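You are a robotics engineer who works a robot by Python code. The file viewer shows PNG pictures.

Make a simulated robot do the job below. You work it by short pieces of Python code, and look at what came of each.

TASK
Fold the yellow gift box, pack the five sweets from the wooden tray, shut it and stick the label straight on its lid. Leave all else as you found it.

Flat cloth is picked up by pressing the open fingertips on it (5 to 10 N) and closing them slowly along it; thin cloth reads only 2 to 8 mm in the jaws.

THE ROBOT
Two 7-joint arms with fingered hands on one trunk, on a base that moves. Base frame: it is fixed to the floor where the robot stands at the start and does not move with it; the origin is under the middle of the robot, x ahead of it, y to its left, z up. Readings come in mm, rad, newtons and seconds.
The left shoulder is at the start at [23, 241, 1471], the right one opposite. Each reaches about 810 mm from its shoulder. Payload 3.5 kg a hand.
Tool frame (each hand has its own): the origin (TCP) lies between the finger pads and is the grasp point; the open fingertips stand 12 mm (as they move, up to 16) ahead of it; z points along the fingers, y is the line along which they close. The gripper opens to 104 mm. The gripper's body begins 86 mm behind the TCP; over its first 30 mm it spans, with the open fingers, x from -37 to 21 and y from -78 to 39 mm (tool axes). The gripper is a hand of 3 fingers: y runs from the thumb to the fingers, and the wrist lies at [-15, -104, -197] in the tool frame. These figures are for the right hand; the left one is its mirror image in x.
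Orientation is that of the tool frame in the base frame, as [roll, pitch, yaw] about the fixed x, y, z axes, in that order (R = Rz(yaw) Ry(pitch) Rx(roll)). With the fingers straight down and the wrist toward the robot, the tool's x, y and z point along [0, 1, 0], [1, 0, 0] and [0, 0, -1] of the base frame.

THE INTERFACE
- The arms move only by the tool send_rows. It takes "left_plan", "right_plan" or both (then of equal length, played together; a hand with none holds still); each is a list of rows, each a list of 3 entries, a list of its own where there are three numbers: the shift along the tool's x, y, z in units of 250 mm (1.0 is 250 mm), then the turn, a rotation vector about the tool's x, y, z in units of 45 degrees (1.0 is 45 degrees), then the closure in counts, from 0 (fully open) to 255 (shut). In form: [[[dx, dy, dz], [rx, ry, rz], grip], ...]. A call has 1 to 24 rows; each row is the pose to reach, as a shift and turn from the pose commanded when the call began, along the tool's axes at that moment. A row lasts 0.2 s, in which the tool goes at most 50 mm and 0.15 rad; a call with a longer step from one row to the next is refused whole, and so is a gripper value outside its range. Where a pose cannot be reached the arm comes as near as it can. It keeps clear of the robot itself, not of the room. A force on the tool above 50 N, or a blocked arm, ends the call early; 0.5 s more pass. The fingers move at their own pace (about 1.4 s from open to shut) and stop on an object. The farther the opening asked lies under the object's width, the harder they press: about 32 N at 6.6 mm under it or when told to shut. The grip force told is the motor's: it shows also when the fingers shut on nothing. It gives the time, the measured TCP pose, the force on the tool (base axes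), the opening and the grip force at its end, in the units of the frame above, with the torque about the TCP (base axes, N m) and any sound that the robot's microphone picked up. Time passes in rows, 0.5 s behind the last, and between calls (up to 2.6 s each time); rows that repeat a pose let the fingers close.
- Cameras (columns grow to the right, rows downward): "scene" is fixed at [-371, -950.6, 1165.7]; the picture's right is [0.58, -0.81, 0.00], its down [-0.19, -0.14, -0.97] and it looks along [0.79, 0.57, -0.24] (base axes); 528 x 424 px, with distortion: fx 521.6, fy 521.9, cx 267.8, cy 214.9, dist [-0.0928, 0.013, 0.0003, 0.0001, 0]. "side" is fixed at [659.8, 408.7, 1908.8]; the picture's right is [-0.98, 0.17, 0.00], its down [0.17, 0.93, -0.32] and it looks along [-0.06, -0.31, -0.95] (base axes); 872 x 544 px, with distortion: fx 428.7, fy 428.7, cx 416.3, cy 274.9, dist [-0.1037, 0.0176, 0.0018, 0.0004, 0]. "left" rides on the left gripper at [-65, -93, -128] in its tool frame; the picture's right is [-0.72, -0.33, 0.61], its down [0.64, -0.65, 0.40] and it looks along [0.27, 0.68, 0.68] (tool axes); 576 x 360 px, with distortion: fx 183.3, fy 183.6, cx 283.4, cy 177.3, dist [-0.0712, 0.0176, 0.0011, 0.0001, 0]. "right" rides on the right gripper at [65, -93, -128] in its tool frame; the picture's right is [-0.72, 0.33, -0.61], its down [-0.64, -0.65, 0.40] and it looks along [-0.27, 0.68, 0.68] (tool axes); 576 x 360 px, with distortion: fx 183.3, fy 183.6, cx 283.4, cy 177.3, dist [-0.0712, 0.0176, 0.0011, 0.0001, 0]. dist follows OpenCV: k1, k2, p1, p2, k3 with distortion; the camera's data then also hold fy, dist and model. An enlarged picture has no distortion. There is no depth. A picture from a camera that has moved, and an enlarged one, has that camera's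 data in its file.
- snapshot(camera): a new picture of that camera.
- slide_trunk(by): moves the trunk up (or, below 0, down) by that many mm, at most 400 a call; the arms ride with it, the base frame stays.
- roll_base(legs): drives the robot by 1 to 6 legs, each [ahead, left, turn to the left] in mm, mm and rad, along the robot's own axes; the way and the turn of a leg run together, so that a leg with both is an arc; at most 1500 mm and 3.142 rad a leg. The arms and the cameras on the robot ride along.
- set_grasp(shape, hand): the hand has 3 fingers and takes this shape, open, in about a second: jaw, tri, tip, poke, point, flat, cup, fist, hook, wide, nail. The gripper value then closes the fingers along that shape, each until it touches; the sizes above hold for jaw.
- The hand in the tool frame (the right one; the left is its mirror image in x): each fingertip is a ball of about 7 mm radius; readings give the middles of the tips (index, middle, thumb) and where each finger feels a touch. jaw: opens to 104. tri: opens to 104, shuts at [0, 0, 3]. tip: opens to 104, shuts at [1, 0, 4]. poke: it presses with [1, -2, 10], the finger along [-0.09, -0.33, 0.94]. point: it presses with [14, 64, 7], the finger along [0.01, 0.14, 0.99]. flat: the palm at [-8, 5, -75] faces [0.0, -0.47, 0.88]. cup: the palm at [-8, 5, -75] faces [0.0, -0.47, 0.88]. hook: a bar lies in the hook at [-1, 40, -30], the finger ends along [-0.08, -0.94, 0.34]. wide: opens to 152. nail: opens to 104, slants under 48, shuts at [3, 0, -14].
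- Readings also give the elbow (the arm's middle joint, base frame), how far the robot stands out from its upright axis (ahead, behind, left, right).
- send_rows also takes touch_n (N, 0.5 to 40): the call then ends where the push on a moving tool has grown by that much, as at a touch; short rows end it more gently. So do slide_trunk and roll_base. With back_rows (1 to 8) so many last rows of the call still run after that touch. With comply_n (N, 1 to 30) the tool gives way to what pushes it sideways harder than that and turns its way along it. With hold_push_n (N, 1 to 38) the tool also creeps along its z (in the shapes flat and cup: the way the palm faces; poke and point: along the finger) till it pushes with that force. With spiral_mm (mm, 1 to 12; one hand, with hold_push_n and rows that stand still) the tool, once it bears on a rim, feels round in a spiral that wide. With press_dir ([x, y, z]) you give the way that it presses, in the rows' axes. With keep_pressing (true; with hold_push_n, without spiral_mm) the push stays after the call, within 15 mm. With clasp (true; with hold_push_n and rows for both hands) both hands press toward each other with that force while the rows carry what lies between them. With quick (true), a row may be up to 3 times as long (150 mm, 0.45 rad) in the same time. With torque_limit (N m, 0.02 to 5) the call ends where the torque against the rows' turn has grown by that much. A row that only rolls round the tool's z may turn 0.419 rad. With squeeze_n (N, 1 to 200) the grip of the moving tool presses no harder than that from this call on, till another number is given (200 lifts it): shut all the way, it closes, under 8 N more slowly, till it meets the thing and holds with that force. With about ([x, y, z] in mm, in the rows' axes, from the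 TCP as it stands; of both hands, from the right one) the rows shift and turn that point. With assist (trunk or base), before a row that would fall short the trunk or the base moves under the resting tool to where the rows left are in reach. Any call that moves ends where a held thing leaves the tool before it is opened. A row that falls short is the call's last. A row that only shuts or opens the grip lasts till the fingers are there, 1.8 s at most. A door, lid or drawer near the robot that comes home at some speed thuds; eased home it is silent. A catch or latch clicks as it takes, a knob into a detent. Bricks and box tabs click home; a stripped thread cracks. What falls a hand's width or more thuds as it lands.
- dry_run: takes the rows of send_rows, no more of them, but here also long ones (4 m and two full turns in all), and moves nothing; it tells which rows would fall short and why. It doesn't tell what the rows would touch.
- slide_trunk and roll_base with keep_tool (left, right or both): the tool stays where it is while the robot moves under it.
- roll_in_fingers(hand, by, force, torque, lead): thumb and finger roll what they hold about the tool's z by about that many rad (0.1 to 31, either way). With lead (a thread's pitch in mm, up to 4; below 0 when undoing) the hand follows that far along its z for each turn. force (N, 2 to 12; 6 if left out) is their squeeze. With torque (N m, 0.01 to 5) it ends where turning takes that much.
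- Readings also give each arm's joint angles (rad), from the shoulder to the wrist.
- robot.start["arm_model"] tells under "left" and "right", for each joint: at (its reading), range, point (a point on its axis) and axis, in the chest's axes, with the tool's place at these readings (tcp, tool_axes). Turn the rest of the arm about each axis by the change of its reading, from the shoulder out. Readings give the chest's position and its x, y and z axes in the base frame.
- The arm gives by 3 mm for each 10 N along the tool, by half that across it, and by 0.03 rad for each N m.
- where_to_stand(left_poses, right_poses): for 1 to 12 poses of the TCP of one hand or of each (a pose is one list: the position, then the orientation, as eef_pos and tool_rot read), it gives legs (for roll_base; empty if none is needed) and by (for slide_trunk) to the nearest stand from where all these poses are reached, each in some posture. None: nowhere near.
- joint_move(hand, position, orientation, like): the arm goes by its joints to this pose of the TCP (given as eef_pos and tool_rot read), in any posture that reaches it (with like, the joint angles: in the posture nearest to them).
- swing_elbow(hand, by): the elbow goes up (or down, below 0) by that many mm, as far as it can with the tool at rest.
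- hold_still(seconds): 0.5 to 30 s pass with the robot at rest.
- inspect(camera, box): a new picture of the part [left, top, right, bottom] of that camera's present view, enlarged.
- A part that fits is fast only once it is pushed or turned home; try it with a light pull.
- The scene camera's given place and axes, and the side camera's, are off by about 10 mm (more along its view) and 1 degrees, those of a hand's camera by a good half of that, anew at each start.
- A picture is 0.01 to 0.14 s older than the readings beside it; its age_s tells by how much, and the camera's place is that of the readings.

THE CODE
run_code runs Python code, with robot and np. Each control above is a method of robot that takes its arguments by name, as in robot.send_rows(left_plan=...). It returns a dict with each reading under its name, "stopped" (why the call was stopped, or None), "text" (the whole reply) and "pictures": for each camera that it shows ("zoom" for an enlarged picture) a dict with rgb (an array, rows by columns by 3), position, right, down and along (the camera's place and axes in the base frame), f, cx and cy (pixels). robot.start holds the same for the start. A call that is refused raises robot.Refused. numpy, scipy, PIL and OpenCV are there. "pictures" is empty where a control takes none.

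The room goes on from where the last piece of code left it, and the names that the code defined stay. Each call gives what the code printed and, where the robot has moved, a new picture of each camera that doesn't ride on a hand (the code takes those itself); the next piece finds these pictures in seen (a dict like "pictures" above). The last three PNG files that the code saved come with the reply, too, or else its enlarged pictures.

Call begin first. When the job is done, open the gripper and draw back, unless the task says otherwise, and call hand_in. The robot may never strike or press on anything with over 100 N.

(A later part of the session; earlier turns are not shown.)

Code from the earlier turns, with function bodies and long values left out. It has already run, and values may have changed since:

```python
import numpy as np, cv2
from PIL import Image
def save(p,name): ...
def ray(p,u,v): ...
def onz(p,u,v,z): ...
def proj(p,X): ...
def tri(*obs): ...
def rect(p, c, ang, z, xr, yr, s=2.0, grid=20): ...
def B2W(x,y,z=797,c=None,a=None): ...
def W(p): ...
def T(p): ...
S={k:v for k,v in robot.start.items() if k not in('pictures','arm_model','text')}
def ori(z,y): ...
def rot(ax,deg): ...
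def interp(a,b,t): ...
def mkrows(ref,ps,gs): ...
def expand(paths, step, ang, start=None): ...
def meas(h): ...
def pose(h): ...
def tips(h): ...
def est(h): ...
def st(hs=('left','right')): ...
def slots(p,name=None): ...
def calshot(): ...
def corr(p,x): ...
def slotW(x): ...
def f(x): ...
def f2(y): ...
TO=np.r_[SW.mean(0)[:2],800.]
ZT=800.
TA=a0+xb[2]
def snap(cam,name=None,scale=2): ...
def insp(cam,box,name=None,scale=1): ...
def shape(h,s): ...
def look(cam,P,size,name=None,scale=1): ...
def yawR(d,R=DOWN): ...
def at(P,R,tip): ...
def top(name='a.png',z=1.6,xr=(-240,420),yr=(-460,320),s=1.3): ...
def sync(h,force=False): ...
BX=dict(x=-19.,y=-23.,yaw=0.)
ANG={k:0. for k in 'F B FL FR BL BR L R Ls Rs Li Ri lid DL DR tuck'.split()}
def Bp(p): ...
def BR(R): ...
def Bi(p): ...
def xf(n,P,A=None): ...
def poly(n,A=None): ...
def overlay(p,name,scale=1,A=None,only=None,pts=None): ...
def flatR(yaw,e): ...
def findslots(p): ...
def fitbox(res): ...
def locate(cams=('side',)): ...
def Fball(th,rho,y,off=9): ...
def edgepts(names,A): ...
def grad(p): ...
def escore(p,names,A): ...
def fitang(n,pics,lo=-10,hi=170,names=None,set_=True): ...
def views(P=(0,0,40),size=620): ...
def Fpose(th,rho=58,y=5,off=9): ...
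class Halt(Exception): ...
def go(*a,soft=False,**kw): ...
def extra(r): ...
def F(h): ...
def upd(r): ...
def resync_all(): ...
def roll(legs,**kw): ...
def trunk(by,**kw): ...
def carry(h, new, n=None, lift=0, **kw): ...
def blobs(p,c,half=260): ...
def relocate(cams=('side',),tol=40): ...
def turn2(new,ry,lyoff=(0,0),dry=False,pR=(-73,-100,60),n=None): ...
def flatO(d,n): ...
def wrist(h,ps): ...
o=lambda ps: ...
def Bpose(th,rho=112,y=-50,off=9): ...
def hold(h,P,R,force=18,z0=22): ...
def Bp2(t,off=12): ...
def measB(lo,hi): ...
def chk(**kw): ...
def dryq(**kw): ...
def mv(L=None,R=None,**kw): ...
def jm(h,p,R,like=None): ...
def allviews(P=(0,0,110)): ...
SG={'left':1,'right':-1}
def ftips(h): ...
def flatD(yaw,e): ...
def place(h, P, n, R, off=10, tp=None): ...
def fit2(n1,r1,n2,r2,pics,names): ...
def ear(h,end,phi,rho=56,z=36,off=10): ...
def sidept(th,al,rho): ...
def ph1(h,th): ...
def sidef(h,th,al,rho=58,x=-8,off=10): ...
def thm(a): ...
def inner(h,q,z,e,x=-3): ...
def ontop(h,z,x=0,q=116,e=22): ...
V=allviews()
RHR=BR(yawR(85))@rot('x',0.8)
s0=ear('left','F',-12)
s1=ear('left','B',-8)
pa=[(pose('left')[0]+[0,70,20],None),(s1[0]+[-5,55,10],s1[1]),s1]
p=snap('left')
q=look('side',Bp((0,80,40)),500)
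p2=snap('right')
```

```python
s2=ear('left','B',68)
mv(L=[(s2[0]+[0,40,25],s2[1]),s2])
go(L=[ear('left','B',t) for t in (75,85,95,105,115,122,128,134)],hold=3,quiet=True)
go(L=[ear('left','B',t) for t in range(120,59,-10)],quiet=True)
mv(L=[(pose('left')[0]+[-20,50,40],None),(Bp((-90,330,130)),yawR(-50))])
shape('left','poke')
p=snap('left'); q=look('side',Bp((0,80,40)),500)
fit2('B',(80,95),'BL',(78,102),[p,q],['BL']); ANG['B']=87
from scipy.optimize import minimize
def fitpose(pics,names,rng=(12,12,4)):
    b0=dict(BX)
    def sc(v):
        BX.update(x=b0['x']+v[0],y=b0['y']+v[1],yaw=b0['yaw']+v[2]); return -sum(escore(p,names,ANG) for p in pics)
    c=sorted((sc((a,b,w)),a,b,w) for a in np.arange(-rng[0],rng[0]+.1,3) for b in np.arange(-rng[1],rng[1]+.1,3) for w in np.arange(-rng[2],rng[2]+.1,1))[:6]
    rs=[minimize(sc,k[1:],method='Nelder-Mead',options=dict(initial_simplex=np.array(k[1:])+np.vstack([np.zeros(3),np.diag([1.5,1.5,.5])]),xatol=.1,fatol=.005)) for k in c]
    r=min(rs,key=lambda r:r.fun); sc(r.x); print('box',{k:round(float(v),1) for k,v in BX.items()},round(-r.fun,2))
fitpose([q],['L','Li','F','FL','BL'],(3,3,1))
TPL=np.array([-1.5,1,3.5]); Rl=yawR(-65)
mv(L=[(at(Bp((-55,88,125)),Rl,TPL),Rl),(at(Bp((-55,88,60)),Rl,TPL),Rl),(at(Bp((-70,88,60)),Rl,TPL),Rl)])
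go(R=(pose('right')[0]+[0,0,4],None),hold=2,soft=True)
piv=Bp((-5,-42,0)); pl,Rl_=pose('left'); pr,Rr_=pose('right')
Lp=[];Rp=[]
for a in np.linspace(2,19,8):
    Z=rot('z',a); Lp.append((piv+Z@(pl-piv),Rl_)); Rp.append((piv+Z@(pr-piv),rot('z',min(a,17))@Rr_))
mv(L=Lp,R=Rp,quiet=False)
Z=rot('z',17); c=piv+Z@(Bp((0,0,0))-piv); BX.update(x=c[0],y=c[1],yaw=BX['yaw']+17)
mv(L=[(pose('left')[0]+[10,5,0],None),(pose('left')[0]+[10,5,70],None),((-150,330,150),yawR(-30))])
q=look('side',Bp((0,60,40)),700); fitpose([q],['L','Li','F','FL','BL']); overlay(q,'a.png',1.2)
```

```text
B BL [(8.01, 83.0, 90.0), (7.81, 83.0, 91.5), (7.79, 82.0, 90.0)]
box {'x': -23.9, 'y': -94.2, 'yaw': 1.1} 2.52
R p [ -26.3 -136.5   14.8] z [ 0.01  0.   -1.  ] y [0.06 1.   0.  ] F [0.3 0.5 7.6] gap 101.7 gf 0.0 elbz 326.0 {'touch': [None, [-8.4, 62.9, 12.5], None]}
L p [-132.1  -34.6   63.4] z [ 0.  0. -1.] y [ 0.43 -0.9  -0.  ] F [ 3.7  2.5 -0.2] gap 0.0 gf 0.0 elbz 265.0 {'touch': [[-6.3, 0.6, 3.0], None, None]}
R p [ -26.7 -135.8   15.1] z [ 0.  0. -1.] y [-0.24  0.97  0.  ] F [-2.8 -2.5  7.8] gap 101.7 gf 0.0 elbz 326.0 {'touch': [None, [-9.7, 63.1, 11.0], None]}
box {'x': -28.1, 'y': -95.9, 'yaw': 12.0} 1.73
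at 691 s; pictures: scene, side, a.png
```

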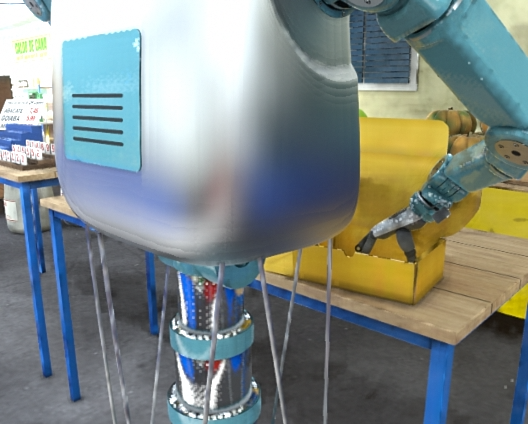

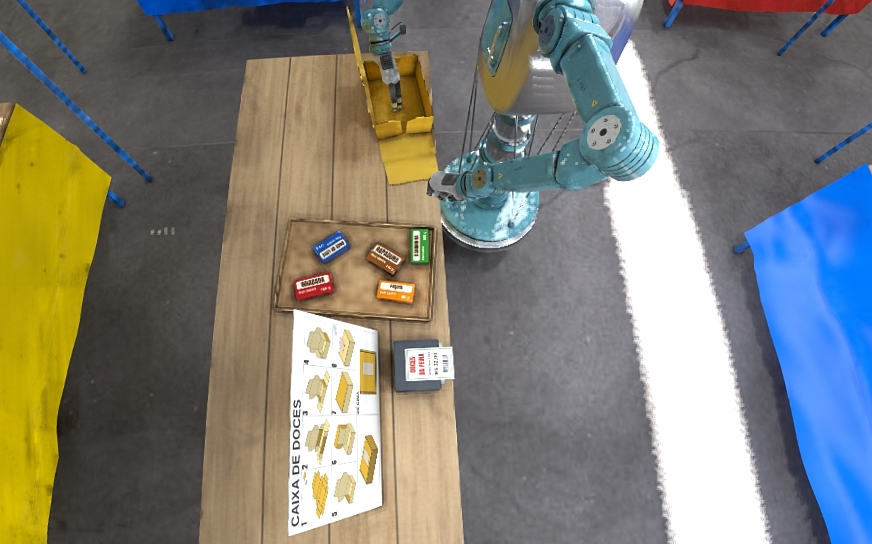

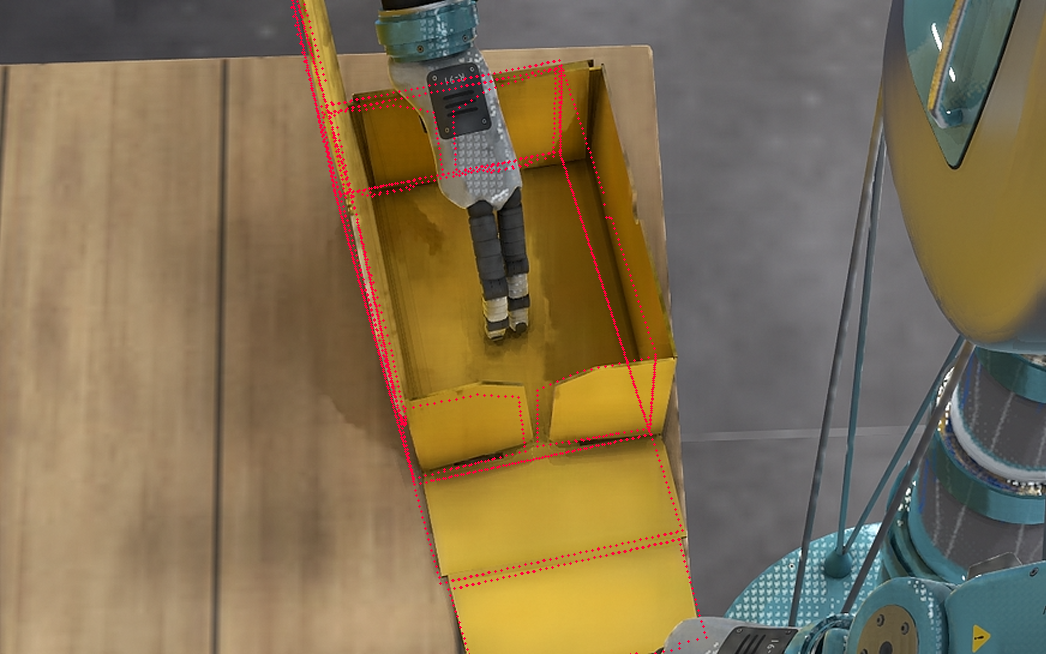

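```python
mv(L=((-190,400,170),yawR(-30)))
q=look('side',Bp((0,90,20)),720)
Image.fromarray(rect(q,TO,TA,ZT+1.6,(-200,120),(-260,260),s=2.2)).save('a.png')
BX.update(x=-38,y=-97,yaw=8); fitpose([q],['L','Li'],(9,9,3)); overlay(q,'b.png',1.2)
```

```text
box {'x': -43.3, 'y': -100.7, 'yaw': 8.1} 4.43
at 692 s; pictures: scene, side, a.png, b.png
```

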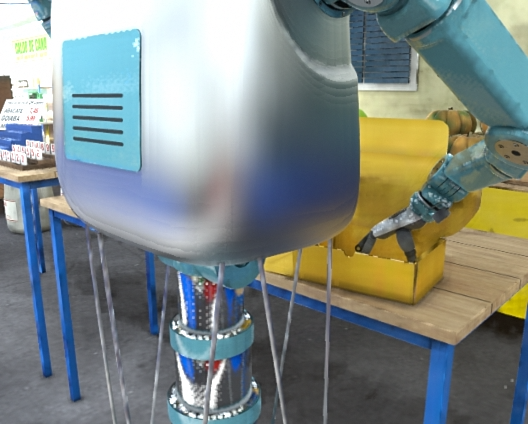

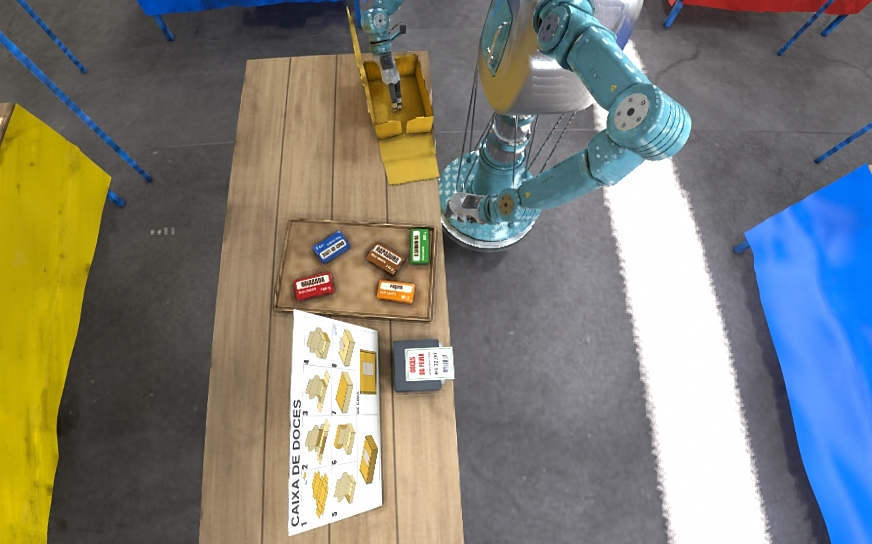

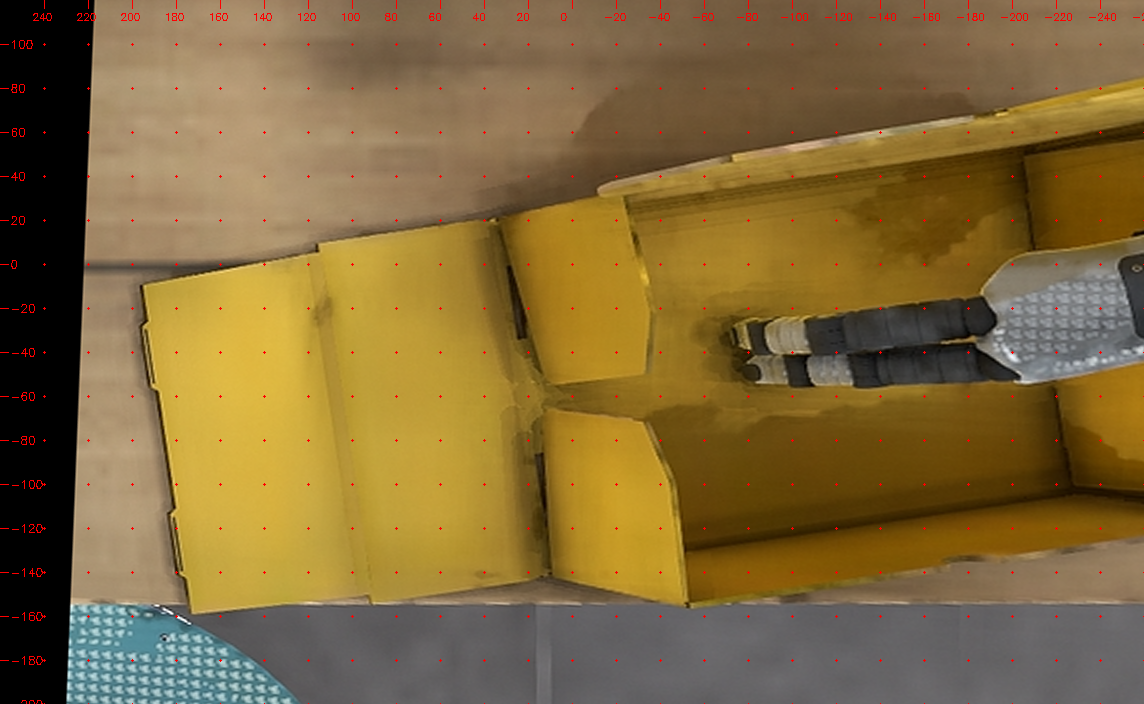

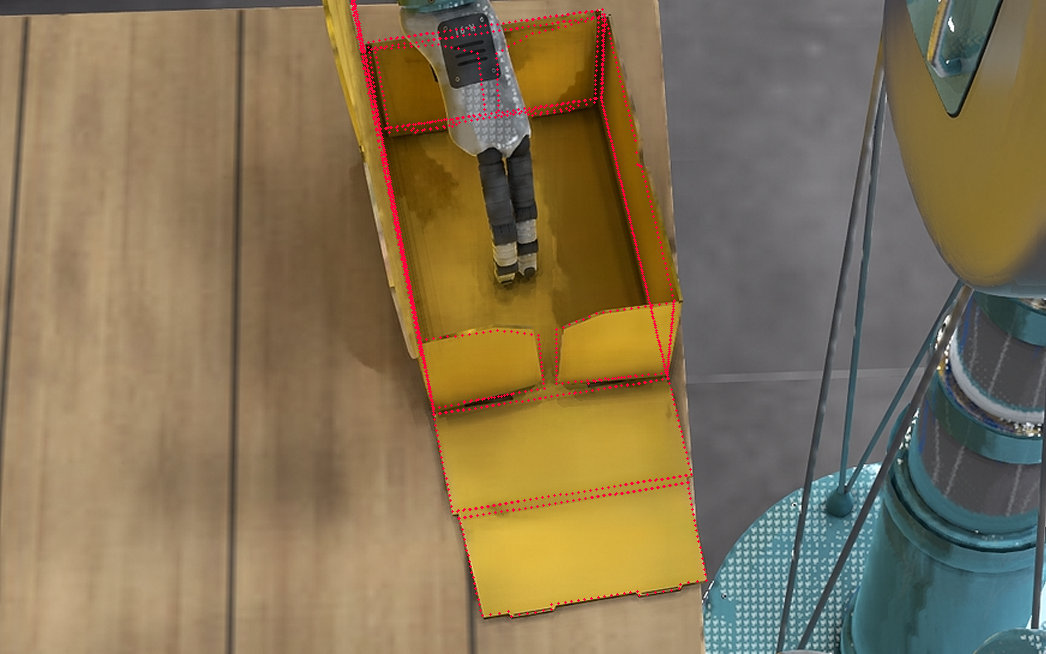

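```python
go(R=(pose('right')[0]+[0,0,14],None),hold=1,soft=True)
Rl=yawR(-65)
mv(L=[((-130,170,140),Rl),(at(Bp((-55,90,125)),Rl,TPL),Rl),(at(Bp((-55,90,52)),Rl,TPL),Rl),(at(Bp((-72,90,52)),Rl,TPL),Rl)])
go(L=(pose('left')[0]+[-24,-3,0],None),step=5)
mv(L=[(pose('left')[0]+[10,3,0],None),(pose('left')[0]+[10,5,75],None),((-140,200,150),Rl),((-170,400,170),yawR(-30))])
BX.update(x=BX['x']-13,y=BX['y']-2,yaw=BX['yaw']+5)
q=look('side',Bp((0,90,20)),720); fitpose([q],['L','Li'],(15,9,5)); overlay(q,'b.png',1.2); print(Bp((-76,286,0)))
```

```text
R p [ -27.1 -137.5   24.5] z [ 0.   -0.01 -1.  ] y [-0.23  0.97 -0.01] F [ 0.2  0.  -0.8] gap 101.6 gf 0.0 elbz 330.0 
L p [-151.3  -25.8   53.9] z [-0.  0. -1.] y [ 0.42 -0.91 -0.  ] F [0.7 0.5 0.3] gap 0.0 gf 0.0 elbz 240.0 
box {'x': -62.7, 'y': -96.7, 'yaw': 11.8} 4.44
[-195.7  167.7    0. ]
at 705 s; pictures: scene, side, b.png
```

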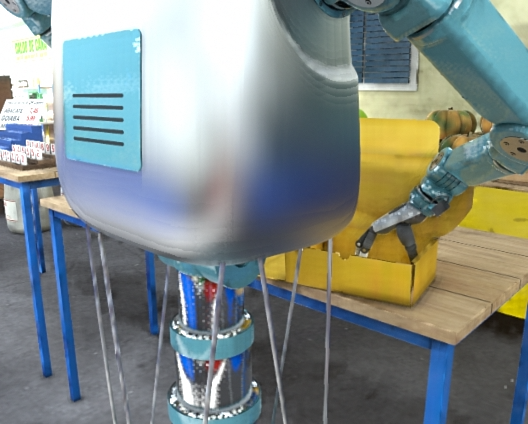

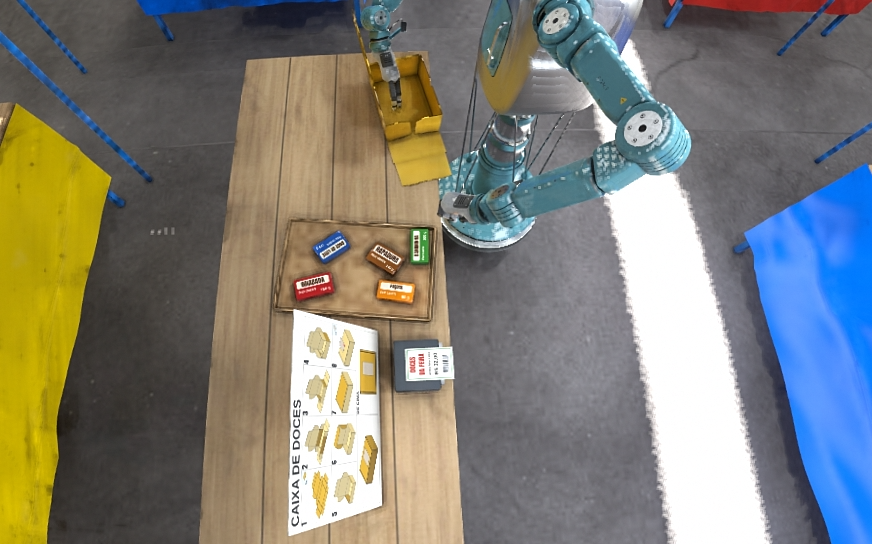

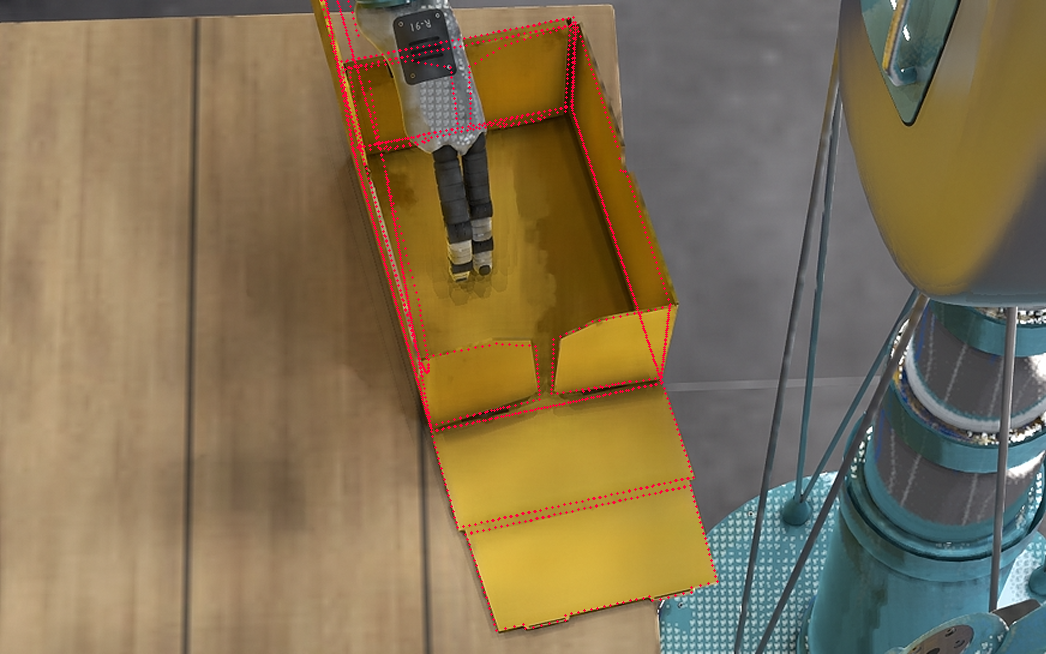

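```python
shape('left','flat')
RHR=BR(yawR(80))@rot('x',0.3)
mv(R=[(Bp((-8,-42,35)),RHR)])
hold('right',Bp((-8,-42,0)),RHR,z0=22,force=18)
p=snap('left'); fit2('F',(80,95),'FL',(78,102),[p,q],['FL']); fit2('B',(80,95),'BL',(78,102),[p,q],['BL'])
def ph1L(th): return sidef('left',th,24*np.clip(th/28,0,1),rho=np.interp(th,[0,30],[62,56]),x=np.interp(th,[4,36],[-58,-8]))
e0=sidef('left',-4,0,rho=100,x=-100); e1=sidef('left',-4,0,rho=62,x=-58)
print(e1[0]+ftips('left')@e1[1].T)
pa=[(e0[0]+[0,10,90],e0[1]),e0,e1]
print(dryq(L=pa+[ph1L(t) for t in range(0,91,6)]+[sidef('left',90,a,56) for a in range(30,146,8)]))
mv(L=pa[:2]); go(L=e1,step=8)
go(L=[ph1L(t) for t in range(-2,21,2)]+[ph1L(t) for t in range(24,61,4)],hold=2); print(F('right'))
q=look('side',Bp((0,120,50)),560); overlay(q,'a.png',1.2,A={**ANG,'L':60,'Ls':12,'Li':12})
overlay(snap('left'),'b.png',2,A={**ANG,'L':60,'Ls':12,'Li':12})
```

```text
R p [ -63.1 -138.7   15.1] z [ 0. -0. -1.] y [-0.03  1.   -0.  ] F [0.4 1.  1.6] gap 101.6 gf 0.0 elbz 322.0 {'touch': [None, [-9.1, 61.6, 12.1], None]}
STOPPED stopped in row 4 (right hand): the force on the tool changed by as much as was asked; the commanded pose now lies on the row's line, as far along as the tool got
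R p [ -61.8 -137.6   12.5] z [ 0.01  0.03 -1.  ] y [-0.03  1.    0.03] F [-3.1 -3.8 16.5] gap 95.9 gf 0.0 elbz 319.0 {'touch': [None, [-7.9, 60.6, 12.1], [-0.6, -60.3, 8.6]]}
F FL [(10.3, 87.0, 91.5), (10.28, 85.0, 90.0), (10.26, 86.0, 91.5)]
B BL [(6.76, 84.0, 91.5), (6.64, 85.0, 91.5), (6.61, 83.0, 91.5)]
[[-188.9  146.3  -22.2]
 [-169.2  160.9  -19.4]]
left hand would fall short: row 3, 4, 5, 6, 7, 8, 9, 10, 11, 12, 13, 14, 15, 16, 17, 18, 19, 20, 21, 22, 23, 24 (row 3: joint 3 at its end (1 is at the shoulder); short by 48.0 mm and 0.07 rad; another posture of the arm reaches the last pose; with assist the robot looks for a place from which the rows are in reach)
DRY left hand would fall short: row 4, 5, 6, 7, 8, 9, 10, 11 (row 4: joint 3 at its end (1 is at the shoulder); short by 15.0 mm and 0.017 rad; another posture of the arm reaches the last pose; with assist the robot looks for a place from which the rows are in reach)
Traceback (most recent call last):
  File "code76", line 12, in <module>
    mv(L=pa[:2]); go(L=e1,step=8)
    ~~^^^^^^^^^^
  File "code42", line 13, in mv
    if t: print('DRY',t); raise Halt('dry')
                          ^^^^^^^^^^^^^^^^^
Halt: dry
at 711 s; pictures: scene, side
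```

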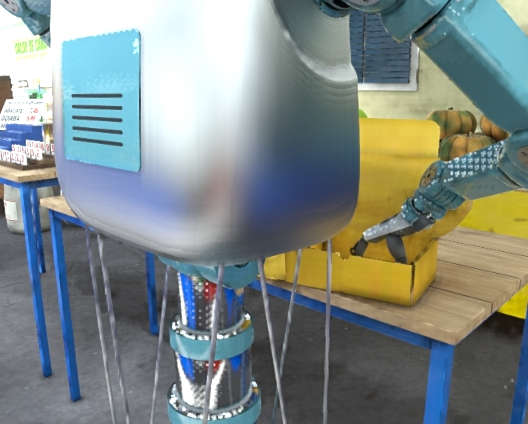

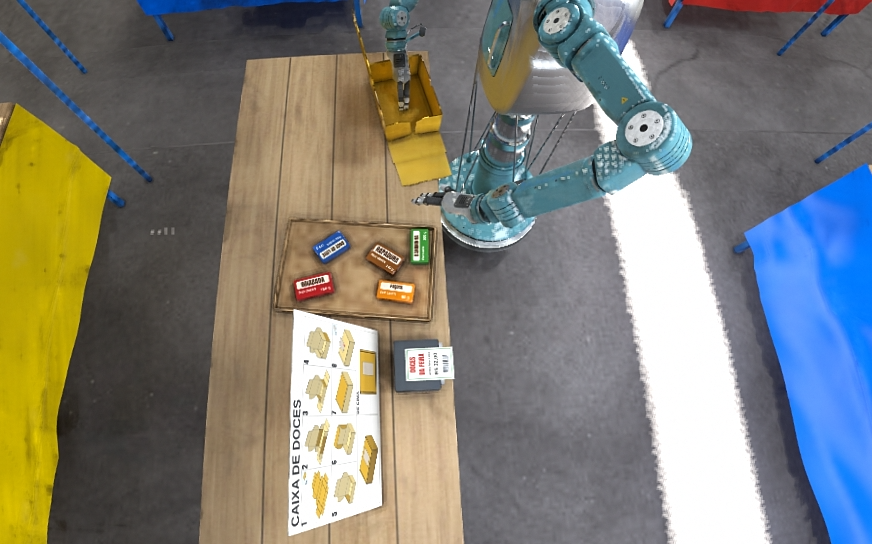

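```python
print(S['left_joint angles'])
def sidef(h,th,al,rho=58,x=-8,off=10,y0=70):
    s=SG[h]; q,n=sidept(th,al,rho); g=th+al
    yaw=np.interp(g,[0,20,100],[y0,y0,85]); e=np.interp(g,[0,40,110,170,235],[15,15,35,55,85])
    R=rot('z',-s*yaw)@rot('y',e)@flatD(0,0)
    return place(h,(x,s*q[0],q[1]),np.array([0,s*n[0],n[1]]),R,off)
def ph1L(th): return sidef('left',th,24*np.clip(th/28,0,1),rho=np.interp(th,[0,30],[64,56]),x=np.interp(th,[4,36],[-60,-8]))
e0=sidef('left',-4,0,rho=110,x=-75); e1=sidef('left',-4,0,rho=64,x=-60)
print(e1[0]+ftips('left')@e1[1].T,e0[0]+ftips('left')@e0[1].T,wrist('left',e0))
pa=[(e0[0]+[0,10,110],e0[1]),e0,e1]
print(dryq(L=pa)); print(dryq(L=pa+[ph1L(t) for t in range(0,91,6)]+[sidef('left',90,a,56) for a in range(30,146,8)]))
```

```text
[0.833, 1.963, -1.614, 2.059, 2.517, -0.257, -1.36]
[[-193.8  155.6  -22.4]
 [-169.6  159.3  -19.3]] [[-217.9  197.4  -25.7]
 [-193.7  201.1  -22.5]] [-328.8  426.4   55.3]
left hand would fall short: row 4, 5, 6, 7, 8, 9, 10, 11, 12 (row 4: joint 2, 3 at its end (1 is at the shoulder); short by 5.0 mm and 0.017 rad; another posture of the arm reaches the last pose; with assist the robot looks for a place from which the rows are in reach)
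left hand would fall short: row 3, 4, 5, 6, 7, 8, 9, 10, 11, 12, 13, 14, 15, 16, 17, 18, 19, 20, 21, 22, 23, 24 (row 3: joint 2, 3 at its end (1 is at the shoulder); short by 39.0 mm and 0.122 rad; another posture of the arm reaches the last pose; with assist the robot looks for a place from which the rows are in reach)
at 711 s; pictures: scene, side
```

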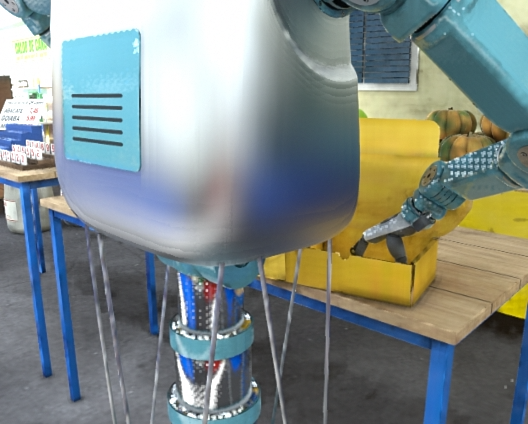

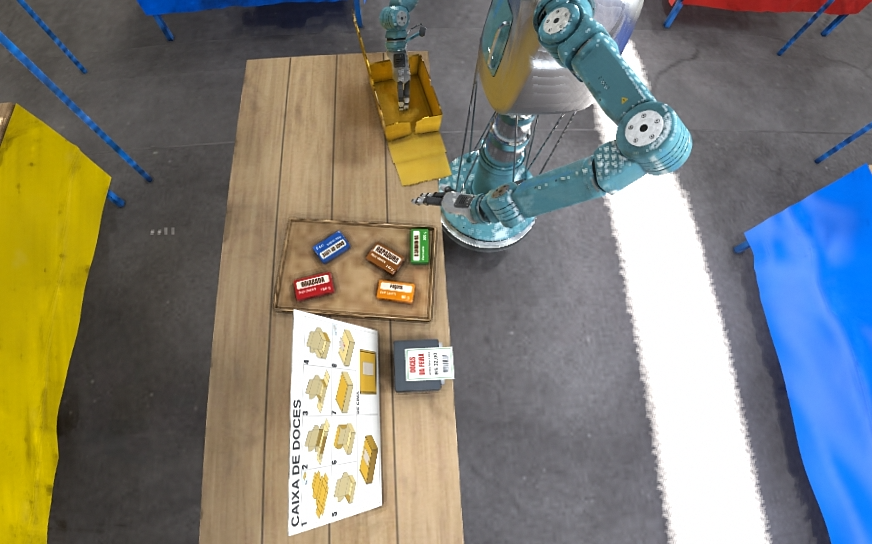

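```python
r=upd(robot.swing_elbow(hand='left',by=-220)); extra(r); st(); print(S['left_joint angles'])
print(dryq(L=pa)); print(dryq(L=pa+[ph1L(t) for t in range(0,91,6)]+[sidef('left',90,a,56) for a in range(30,146,8)]))
```

```text
L p [-172.7  397.2  169.5] z [ 0.01 -0.   -1.  ] y [ 0.86 -0.5   0.01] F [0.2 0.6 0.8] gap 0.0 gf 0.2 elbz 357.0 
R p [ -62.  -137.6   12.4] z [ 0.01  0.02 -1.  ] y [-0.03  1.    0.02] F [-1.5 -4.6 16.5] gap 91.8 gf 0.1 elbz 319.0 {'touch': [None, [-9.3, 62.9, 11.4], [2.4, -63.0, 8.1]]}
[2.34, 2.403, -2.295, 2.059, 1.473, -1.154, -0.773]
left hand would fall short: row 4, 5, 6, 7, 8, 9, 10, 11, 12 (row 4: joint 2, 3 at its end (1 is at the shoulder); short by 5.0 mm and 0.017 rad; another posture of the arm reaches the last pose; with assist the robot looks for a place from which the rows are in reach)
left hand would fall short: row 3, 4, 5, 6, 7, 8, 9, 10, 11, 12, 13, 14, 15, 16, 17, 18, 19, 20, 21, 22, 23, 24 (row 3: joint 2, 3 at its end (1 is at the shoulder); short by 39.0 mm and 0.122 rad; another posture of the arm reaches the last pose; with assist the robot looks for a place from which the rows are in reach)
at 714 s; pictures: scene, side
```

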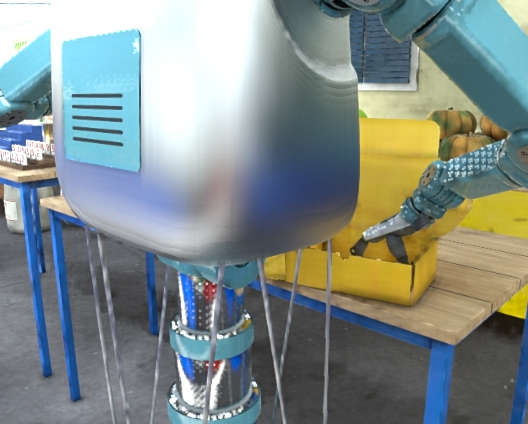

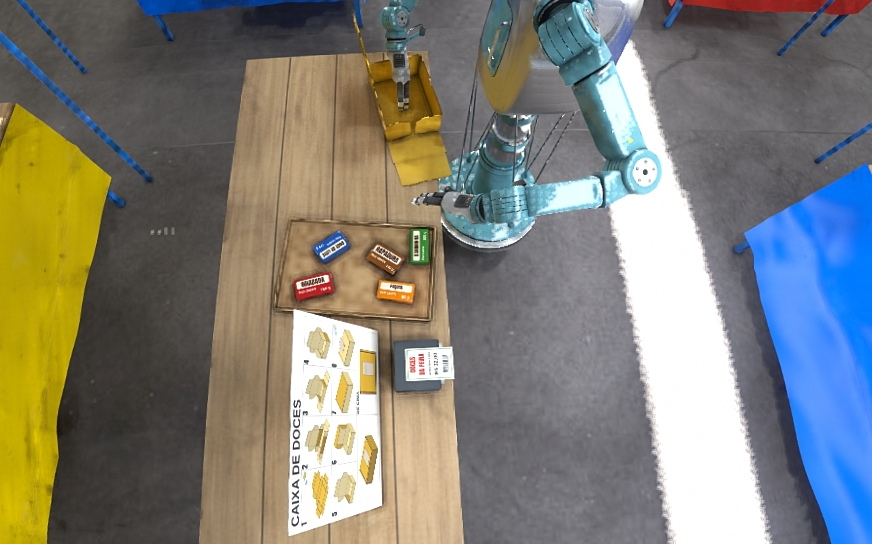

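```python
mv(L=((-190,450,200),yawR(-30)))
jm('left',(-190,450,200),yawR(-30),like=[-0.5,0.8,0.4,2.0,1.3,-1.2,-0.7]); st(['right'])
pa=[(e0[0]+[0,10,110],e0[1]),e0,e1]
print(dryq(L=pa)); print(dryq(L=pa+[ph1L(t) for t in range(0,91,6)]+[sidef('left',90,a,56) for a in range(30,146,8)]))
```

```text
L p [-191.4  450.4  200.4] z [ 0.  0. -1.] y [ 0.86 -0.5  -0.  ] F [-0.8 -0.4  0.3] gap 0.0 gf 0.0 elbz 370.0 
[-0.819, 0.757, 1.025, 1.936, 1.602, -1.295, -0.899]
R p [ -61.9 -136.5   13.7] z [ 0.01  0.02 -1.  ] y [-0.03  1.    0.02] F [-1.7 -2.6 16.5] gap 92.5 gf 0.0 elbz 324.0 {'touch': [None, [-9.0, 61.6, 11.9], [3.4, -61.4, 9.3]]}
None
None
at 725 s; pictures: scene, side
```

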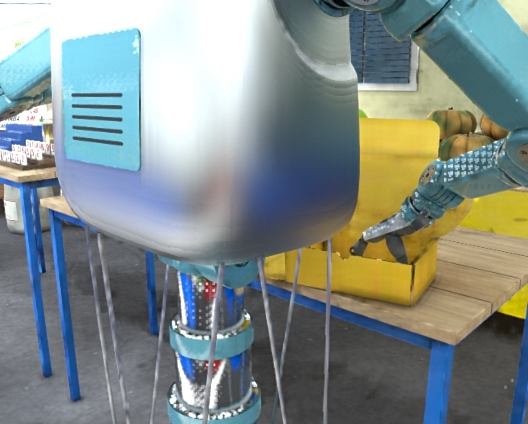

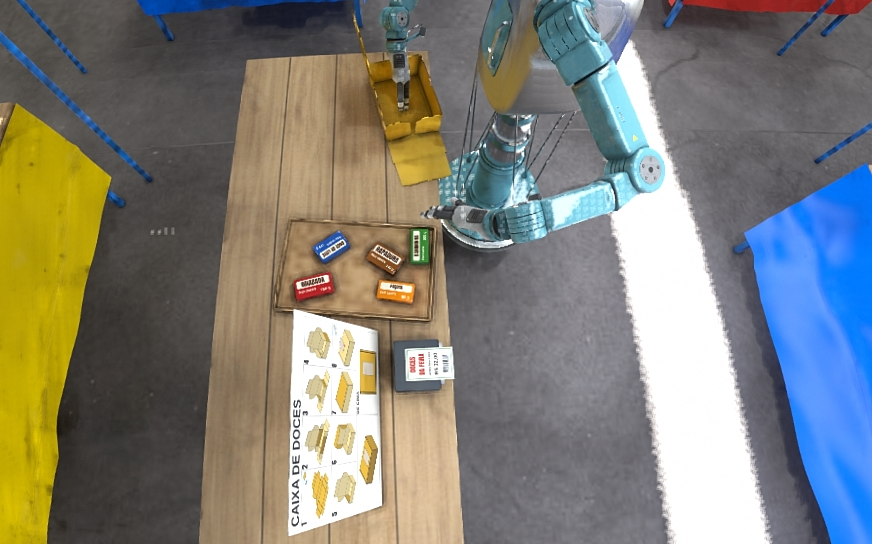

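```python
mv(L=pa[:2]); go(L=e1,step=8)
go(L=[ph1L(t) for t in range(-2,21,2)]+[ph1L(t) for t in range(24,61,4)],hold=2); print(F('right'))
q=look('side',Bp((0,120,50)),560); overlay(q,'a.png',1.2,A={**ANG,'L':60,'Ls':12,'Li':12})
overlay(snap('right'),'b.png',2,A={**ANG,'L':60,'Ls':12,'Li':12})
```

```text
L p [-224.5  229.7  -78.9] z [ 0.21 -0.34 -0.92] y [ 0.48 -0.78  0.4 ] F [-0.5 -0.2 -0.4] gap 0.0 gf 0.1 elbz 242.0 
L p [-149.   170.5   90.3] z [ 0.07 -0.19 -0.98] y [ 0.33 -0.92  0.2 ] F [-0.1  0.9 -0.4] gap 0.0 gf 0.2 elbz 261.0 {'touch': [None, [5.7, 112.4, -17.7], None]}
[-0.7 -2.2 16.5]
at 740 s; pictures: scene, side, a.png, b.png
```

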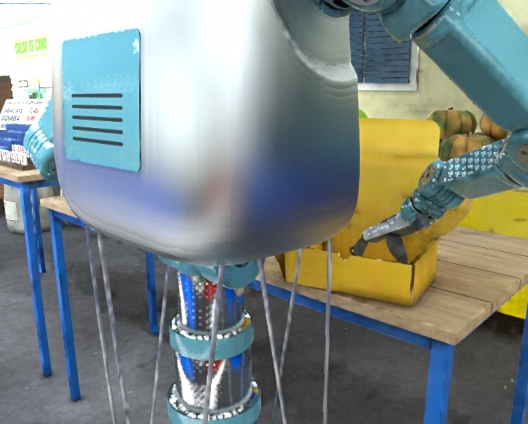

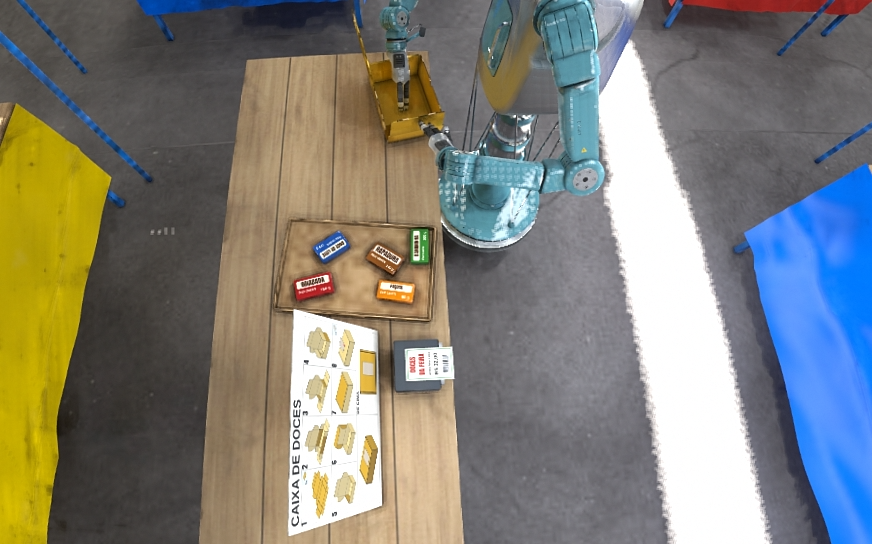

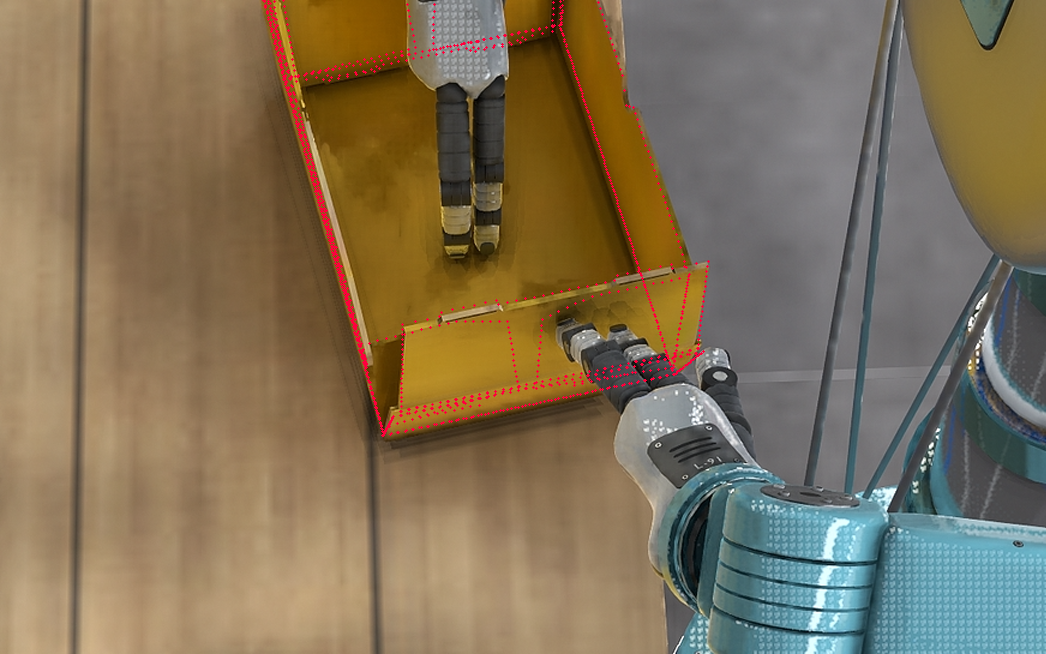

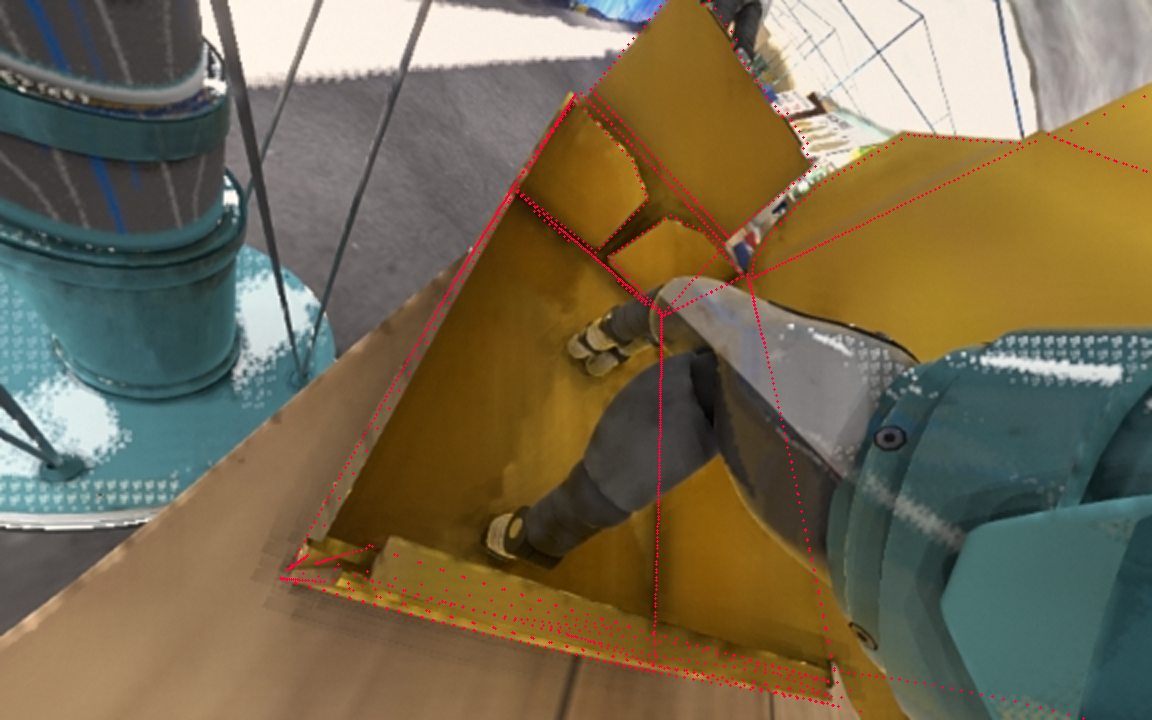

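```python
mv(L=[ph1L(t) for t in range(64,91,4)]+[sidef('left',90,a,56) for a in range(28,101,6)],hold=2,quiet=False); print(F('right'))
q=look('side',Bp((0,90,50)),420); overlay(q,'a.png',1.2,A={**ANG,'L':90,'Ls':50,'Li':50})
mv(L=[sidef('left',thm(a),a,54) for a in range(105,151,5)],hold=2,quiet=False); print(F('right'),[Bi(t) for t in tips('left')])
overlay(snap('right'),'b.png',2,A={**ANG,'L':90,'Ls':79,'Li':79})
q=look('side',Bp((0,90,50)),420); overlay(q,'c.png',1.2,A={**ANG,'L':90,'Ls':79,'Li':79})
```

```text
L p [-116.7   59.   111.5] z [-0.12  0.41 -0.9 ] y [ 0.26 -0.87 -0.43] F [-0.7 -0.5  1.7] gap 0.0 gf 0.1 elbz 228.0 {'touch': [None, [11.6, 108.9, -15.9], None]}
[-0.8 -2.1 16.1]
L p [-118.4   77.2  102.4] z [-0.19  0.63 -0.76] y [ 0.21 -0.73 -0.65] F [ 0.9 -3.7  0.3] gap 0.0 gf 0.1 elbz 257.0 {'touch': [None, [12.0, 104.1, -12.6], None]}
[-0.7 -0.7 16.6] [array([-23.7,  93.6,  57.7]), array([ 0.3, 91.5, 47.8]), array([-53.8, 104.9, 100.9])]
at 754 s; pictures: scene, side, a.png, b.png, c.png
```

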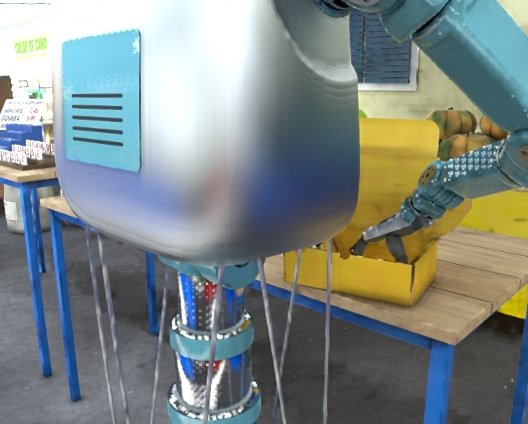

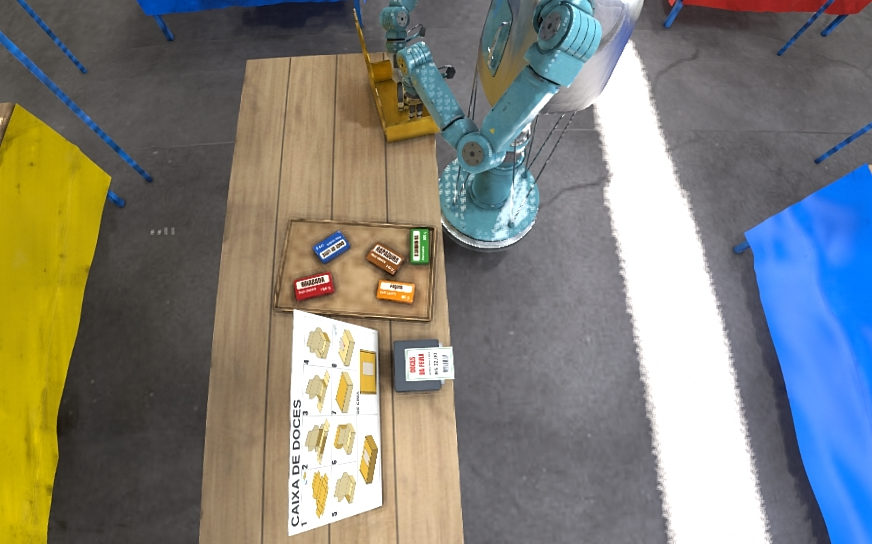

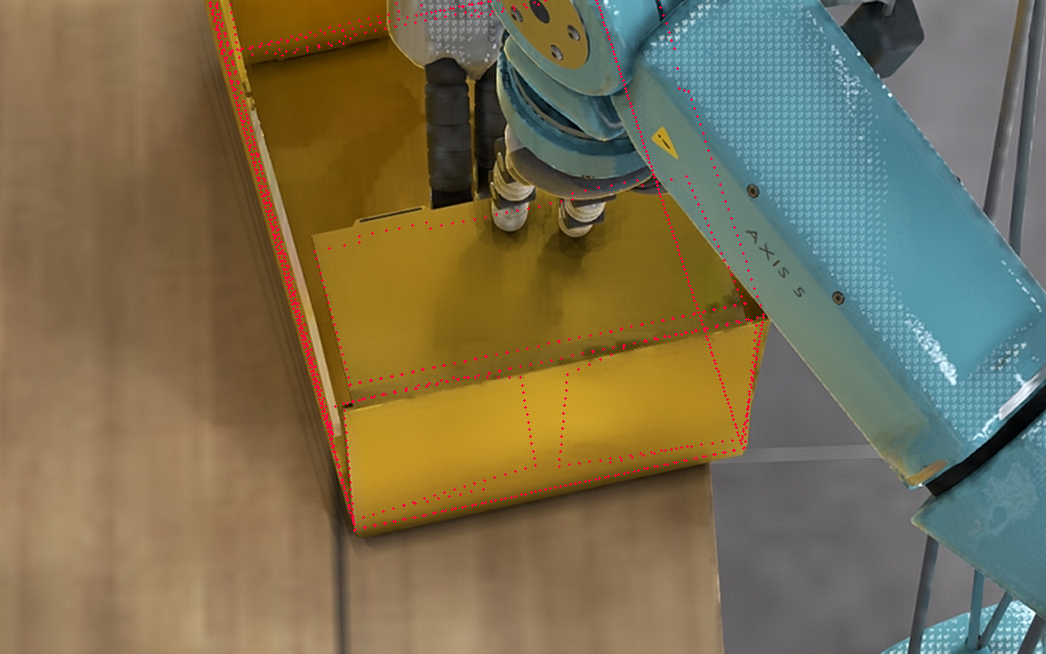

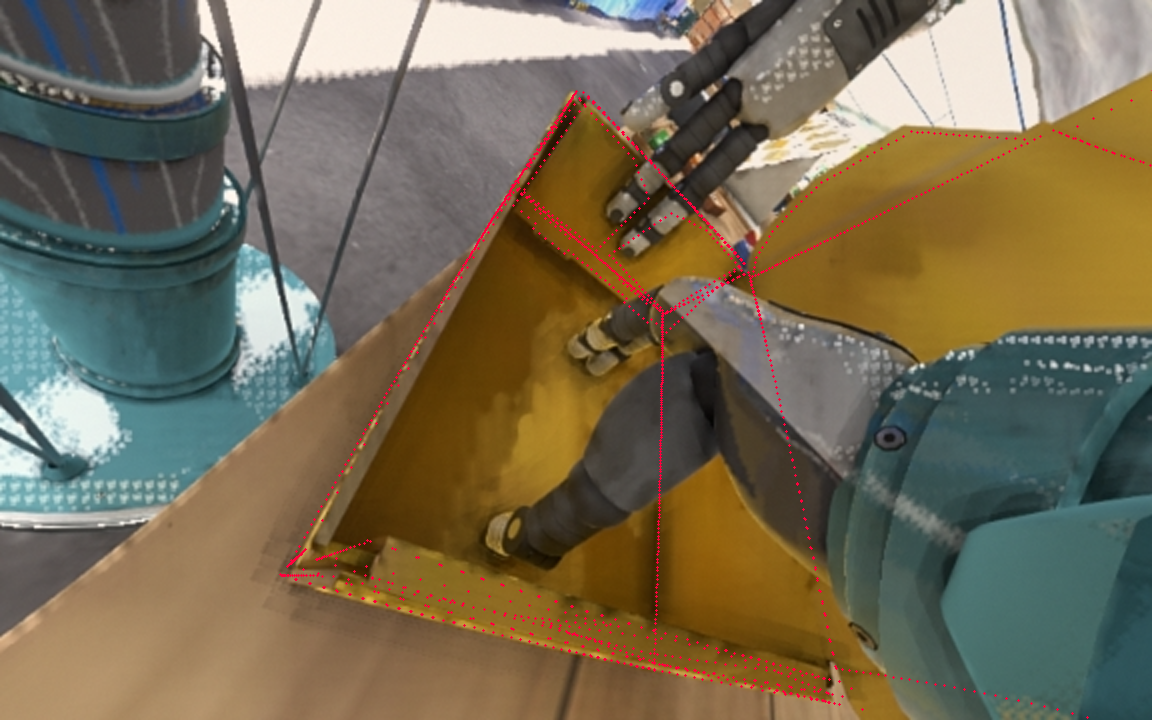

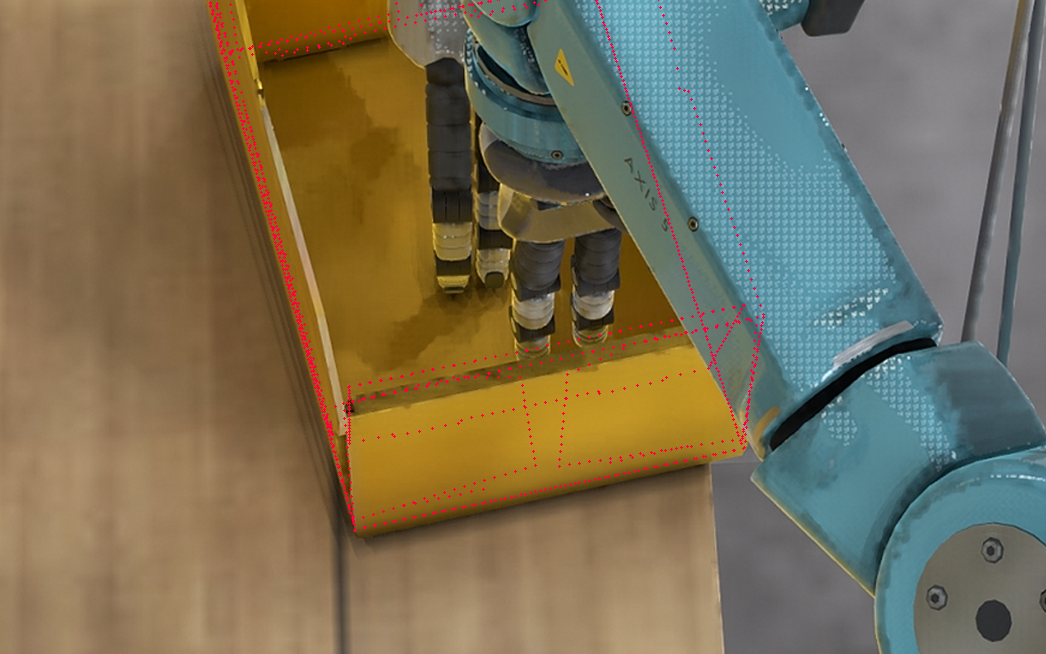

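```python
for i in range(4):
    go(R=(pose('right')[0]+[0,0,-2.2],None),hold=2,quiet=True); print(F('right'),S['right_finger_gap'])
    if F('right')[2]>26: break
pth=[(94,36,88),(94,26,95),(93,18,100),(98,17,102),(103,17,102),(108,17,102),(112,17,102),(116,17,102),(120,17,102),(123,17,102)]
print(dryq(L=[inner('left',*a) for a in pth]))
for a in pth:
    r=go(L=inner('left',*a),step=4,ang=0.05,hold=2,quiet=True); print(a[0],'F',F('left'),Bi(tips('left')[1]),F('right'))
    if abs(F('left')[1])>17 or 'click' in r['text']: break
look('right',Bp((-20,112,10)),170,'a.png',1.5)
q=look('side',Bp((0,40,50)),520); overlay(q,'c.png',1.2,A={**ANG,'L':90,'Ls':90,'Li':90})
```

```text
[-0.7 -1.4 20. ] 90.8
[-2.  -1.1 24.7] 90.2
[-2.6 -2.8 29.8] 90.3
None
94 F [-0.5 -1.   1.1] [ 7.1 92.9 35.6] [-4.2 -3.3 31.9]
94 F [ 0.3 -0.9  0.6] [ 5.4 92.7 24.9] [-4.5 -4.4 32.1]
93 F [ 0.6 -2.9  1.3] [ 7.1 96.5 16.5] [-4.7 -4.3 31.9]
98 F [ 0.2 -2.6  1. ] [ 6.5 96.6 16.2] [-5.  -3.8 31.4]
103 F [ 0.5 -5.7  2.1] [ 6.8 95.6 15.2] [-4.9 -3.7 32.1]
108 F [ 1.7 -9.4  1. ] [ 8.1 97.9 16.6] [-4.1 -3.  31.4]
112 F [  2.3 -11.   -0.3] [  6.2 102.9  18.1] [-3.3  1.  28.6]
116 F [  3.  -12.2  -2. ] [  6.3 105.6  17.2] [-2.9  3.2 28. ]
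120 F [  3.2 -14.4  -2.1] [  7.6 107.1  17.4] [-2.   4.  27.5]
123 F [  3.5 -13.8  -3.5] [  7.1 114.5  16.9] [-2.3  4.9 27.9]
at 779 s; pictures: scene, side, a.png, c.png
```

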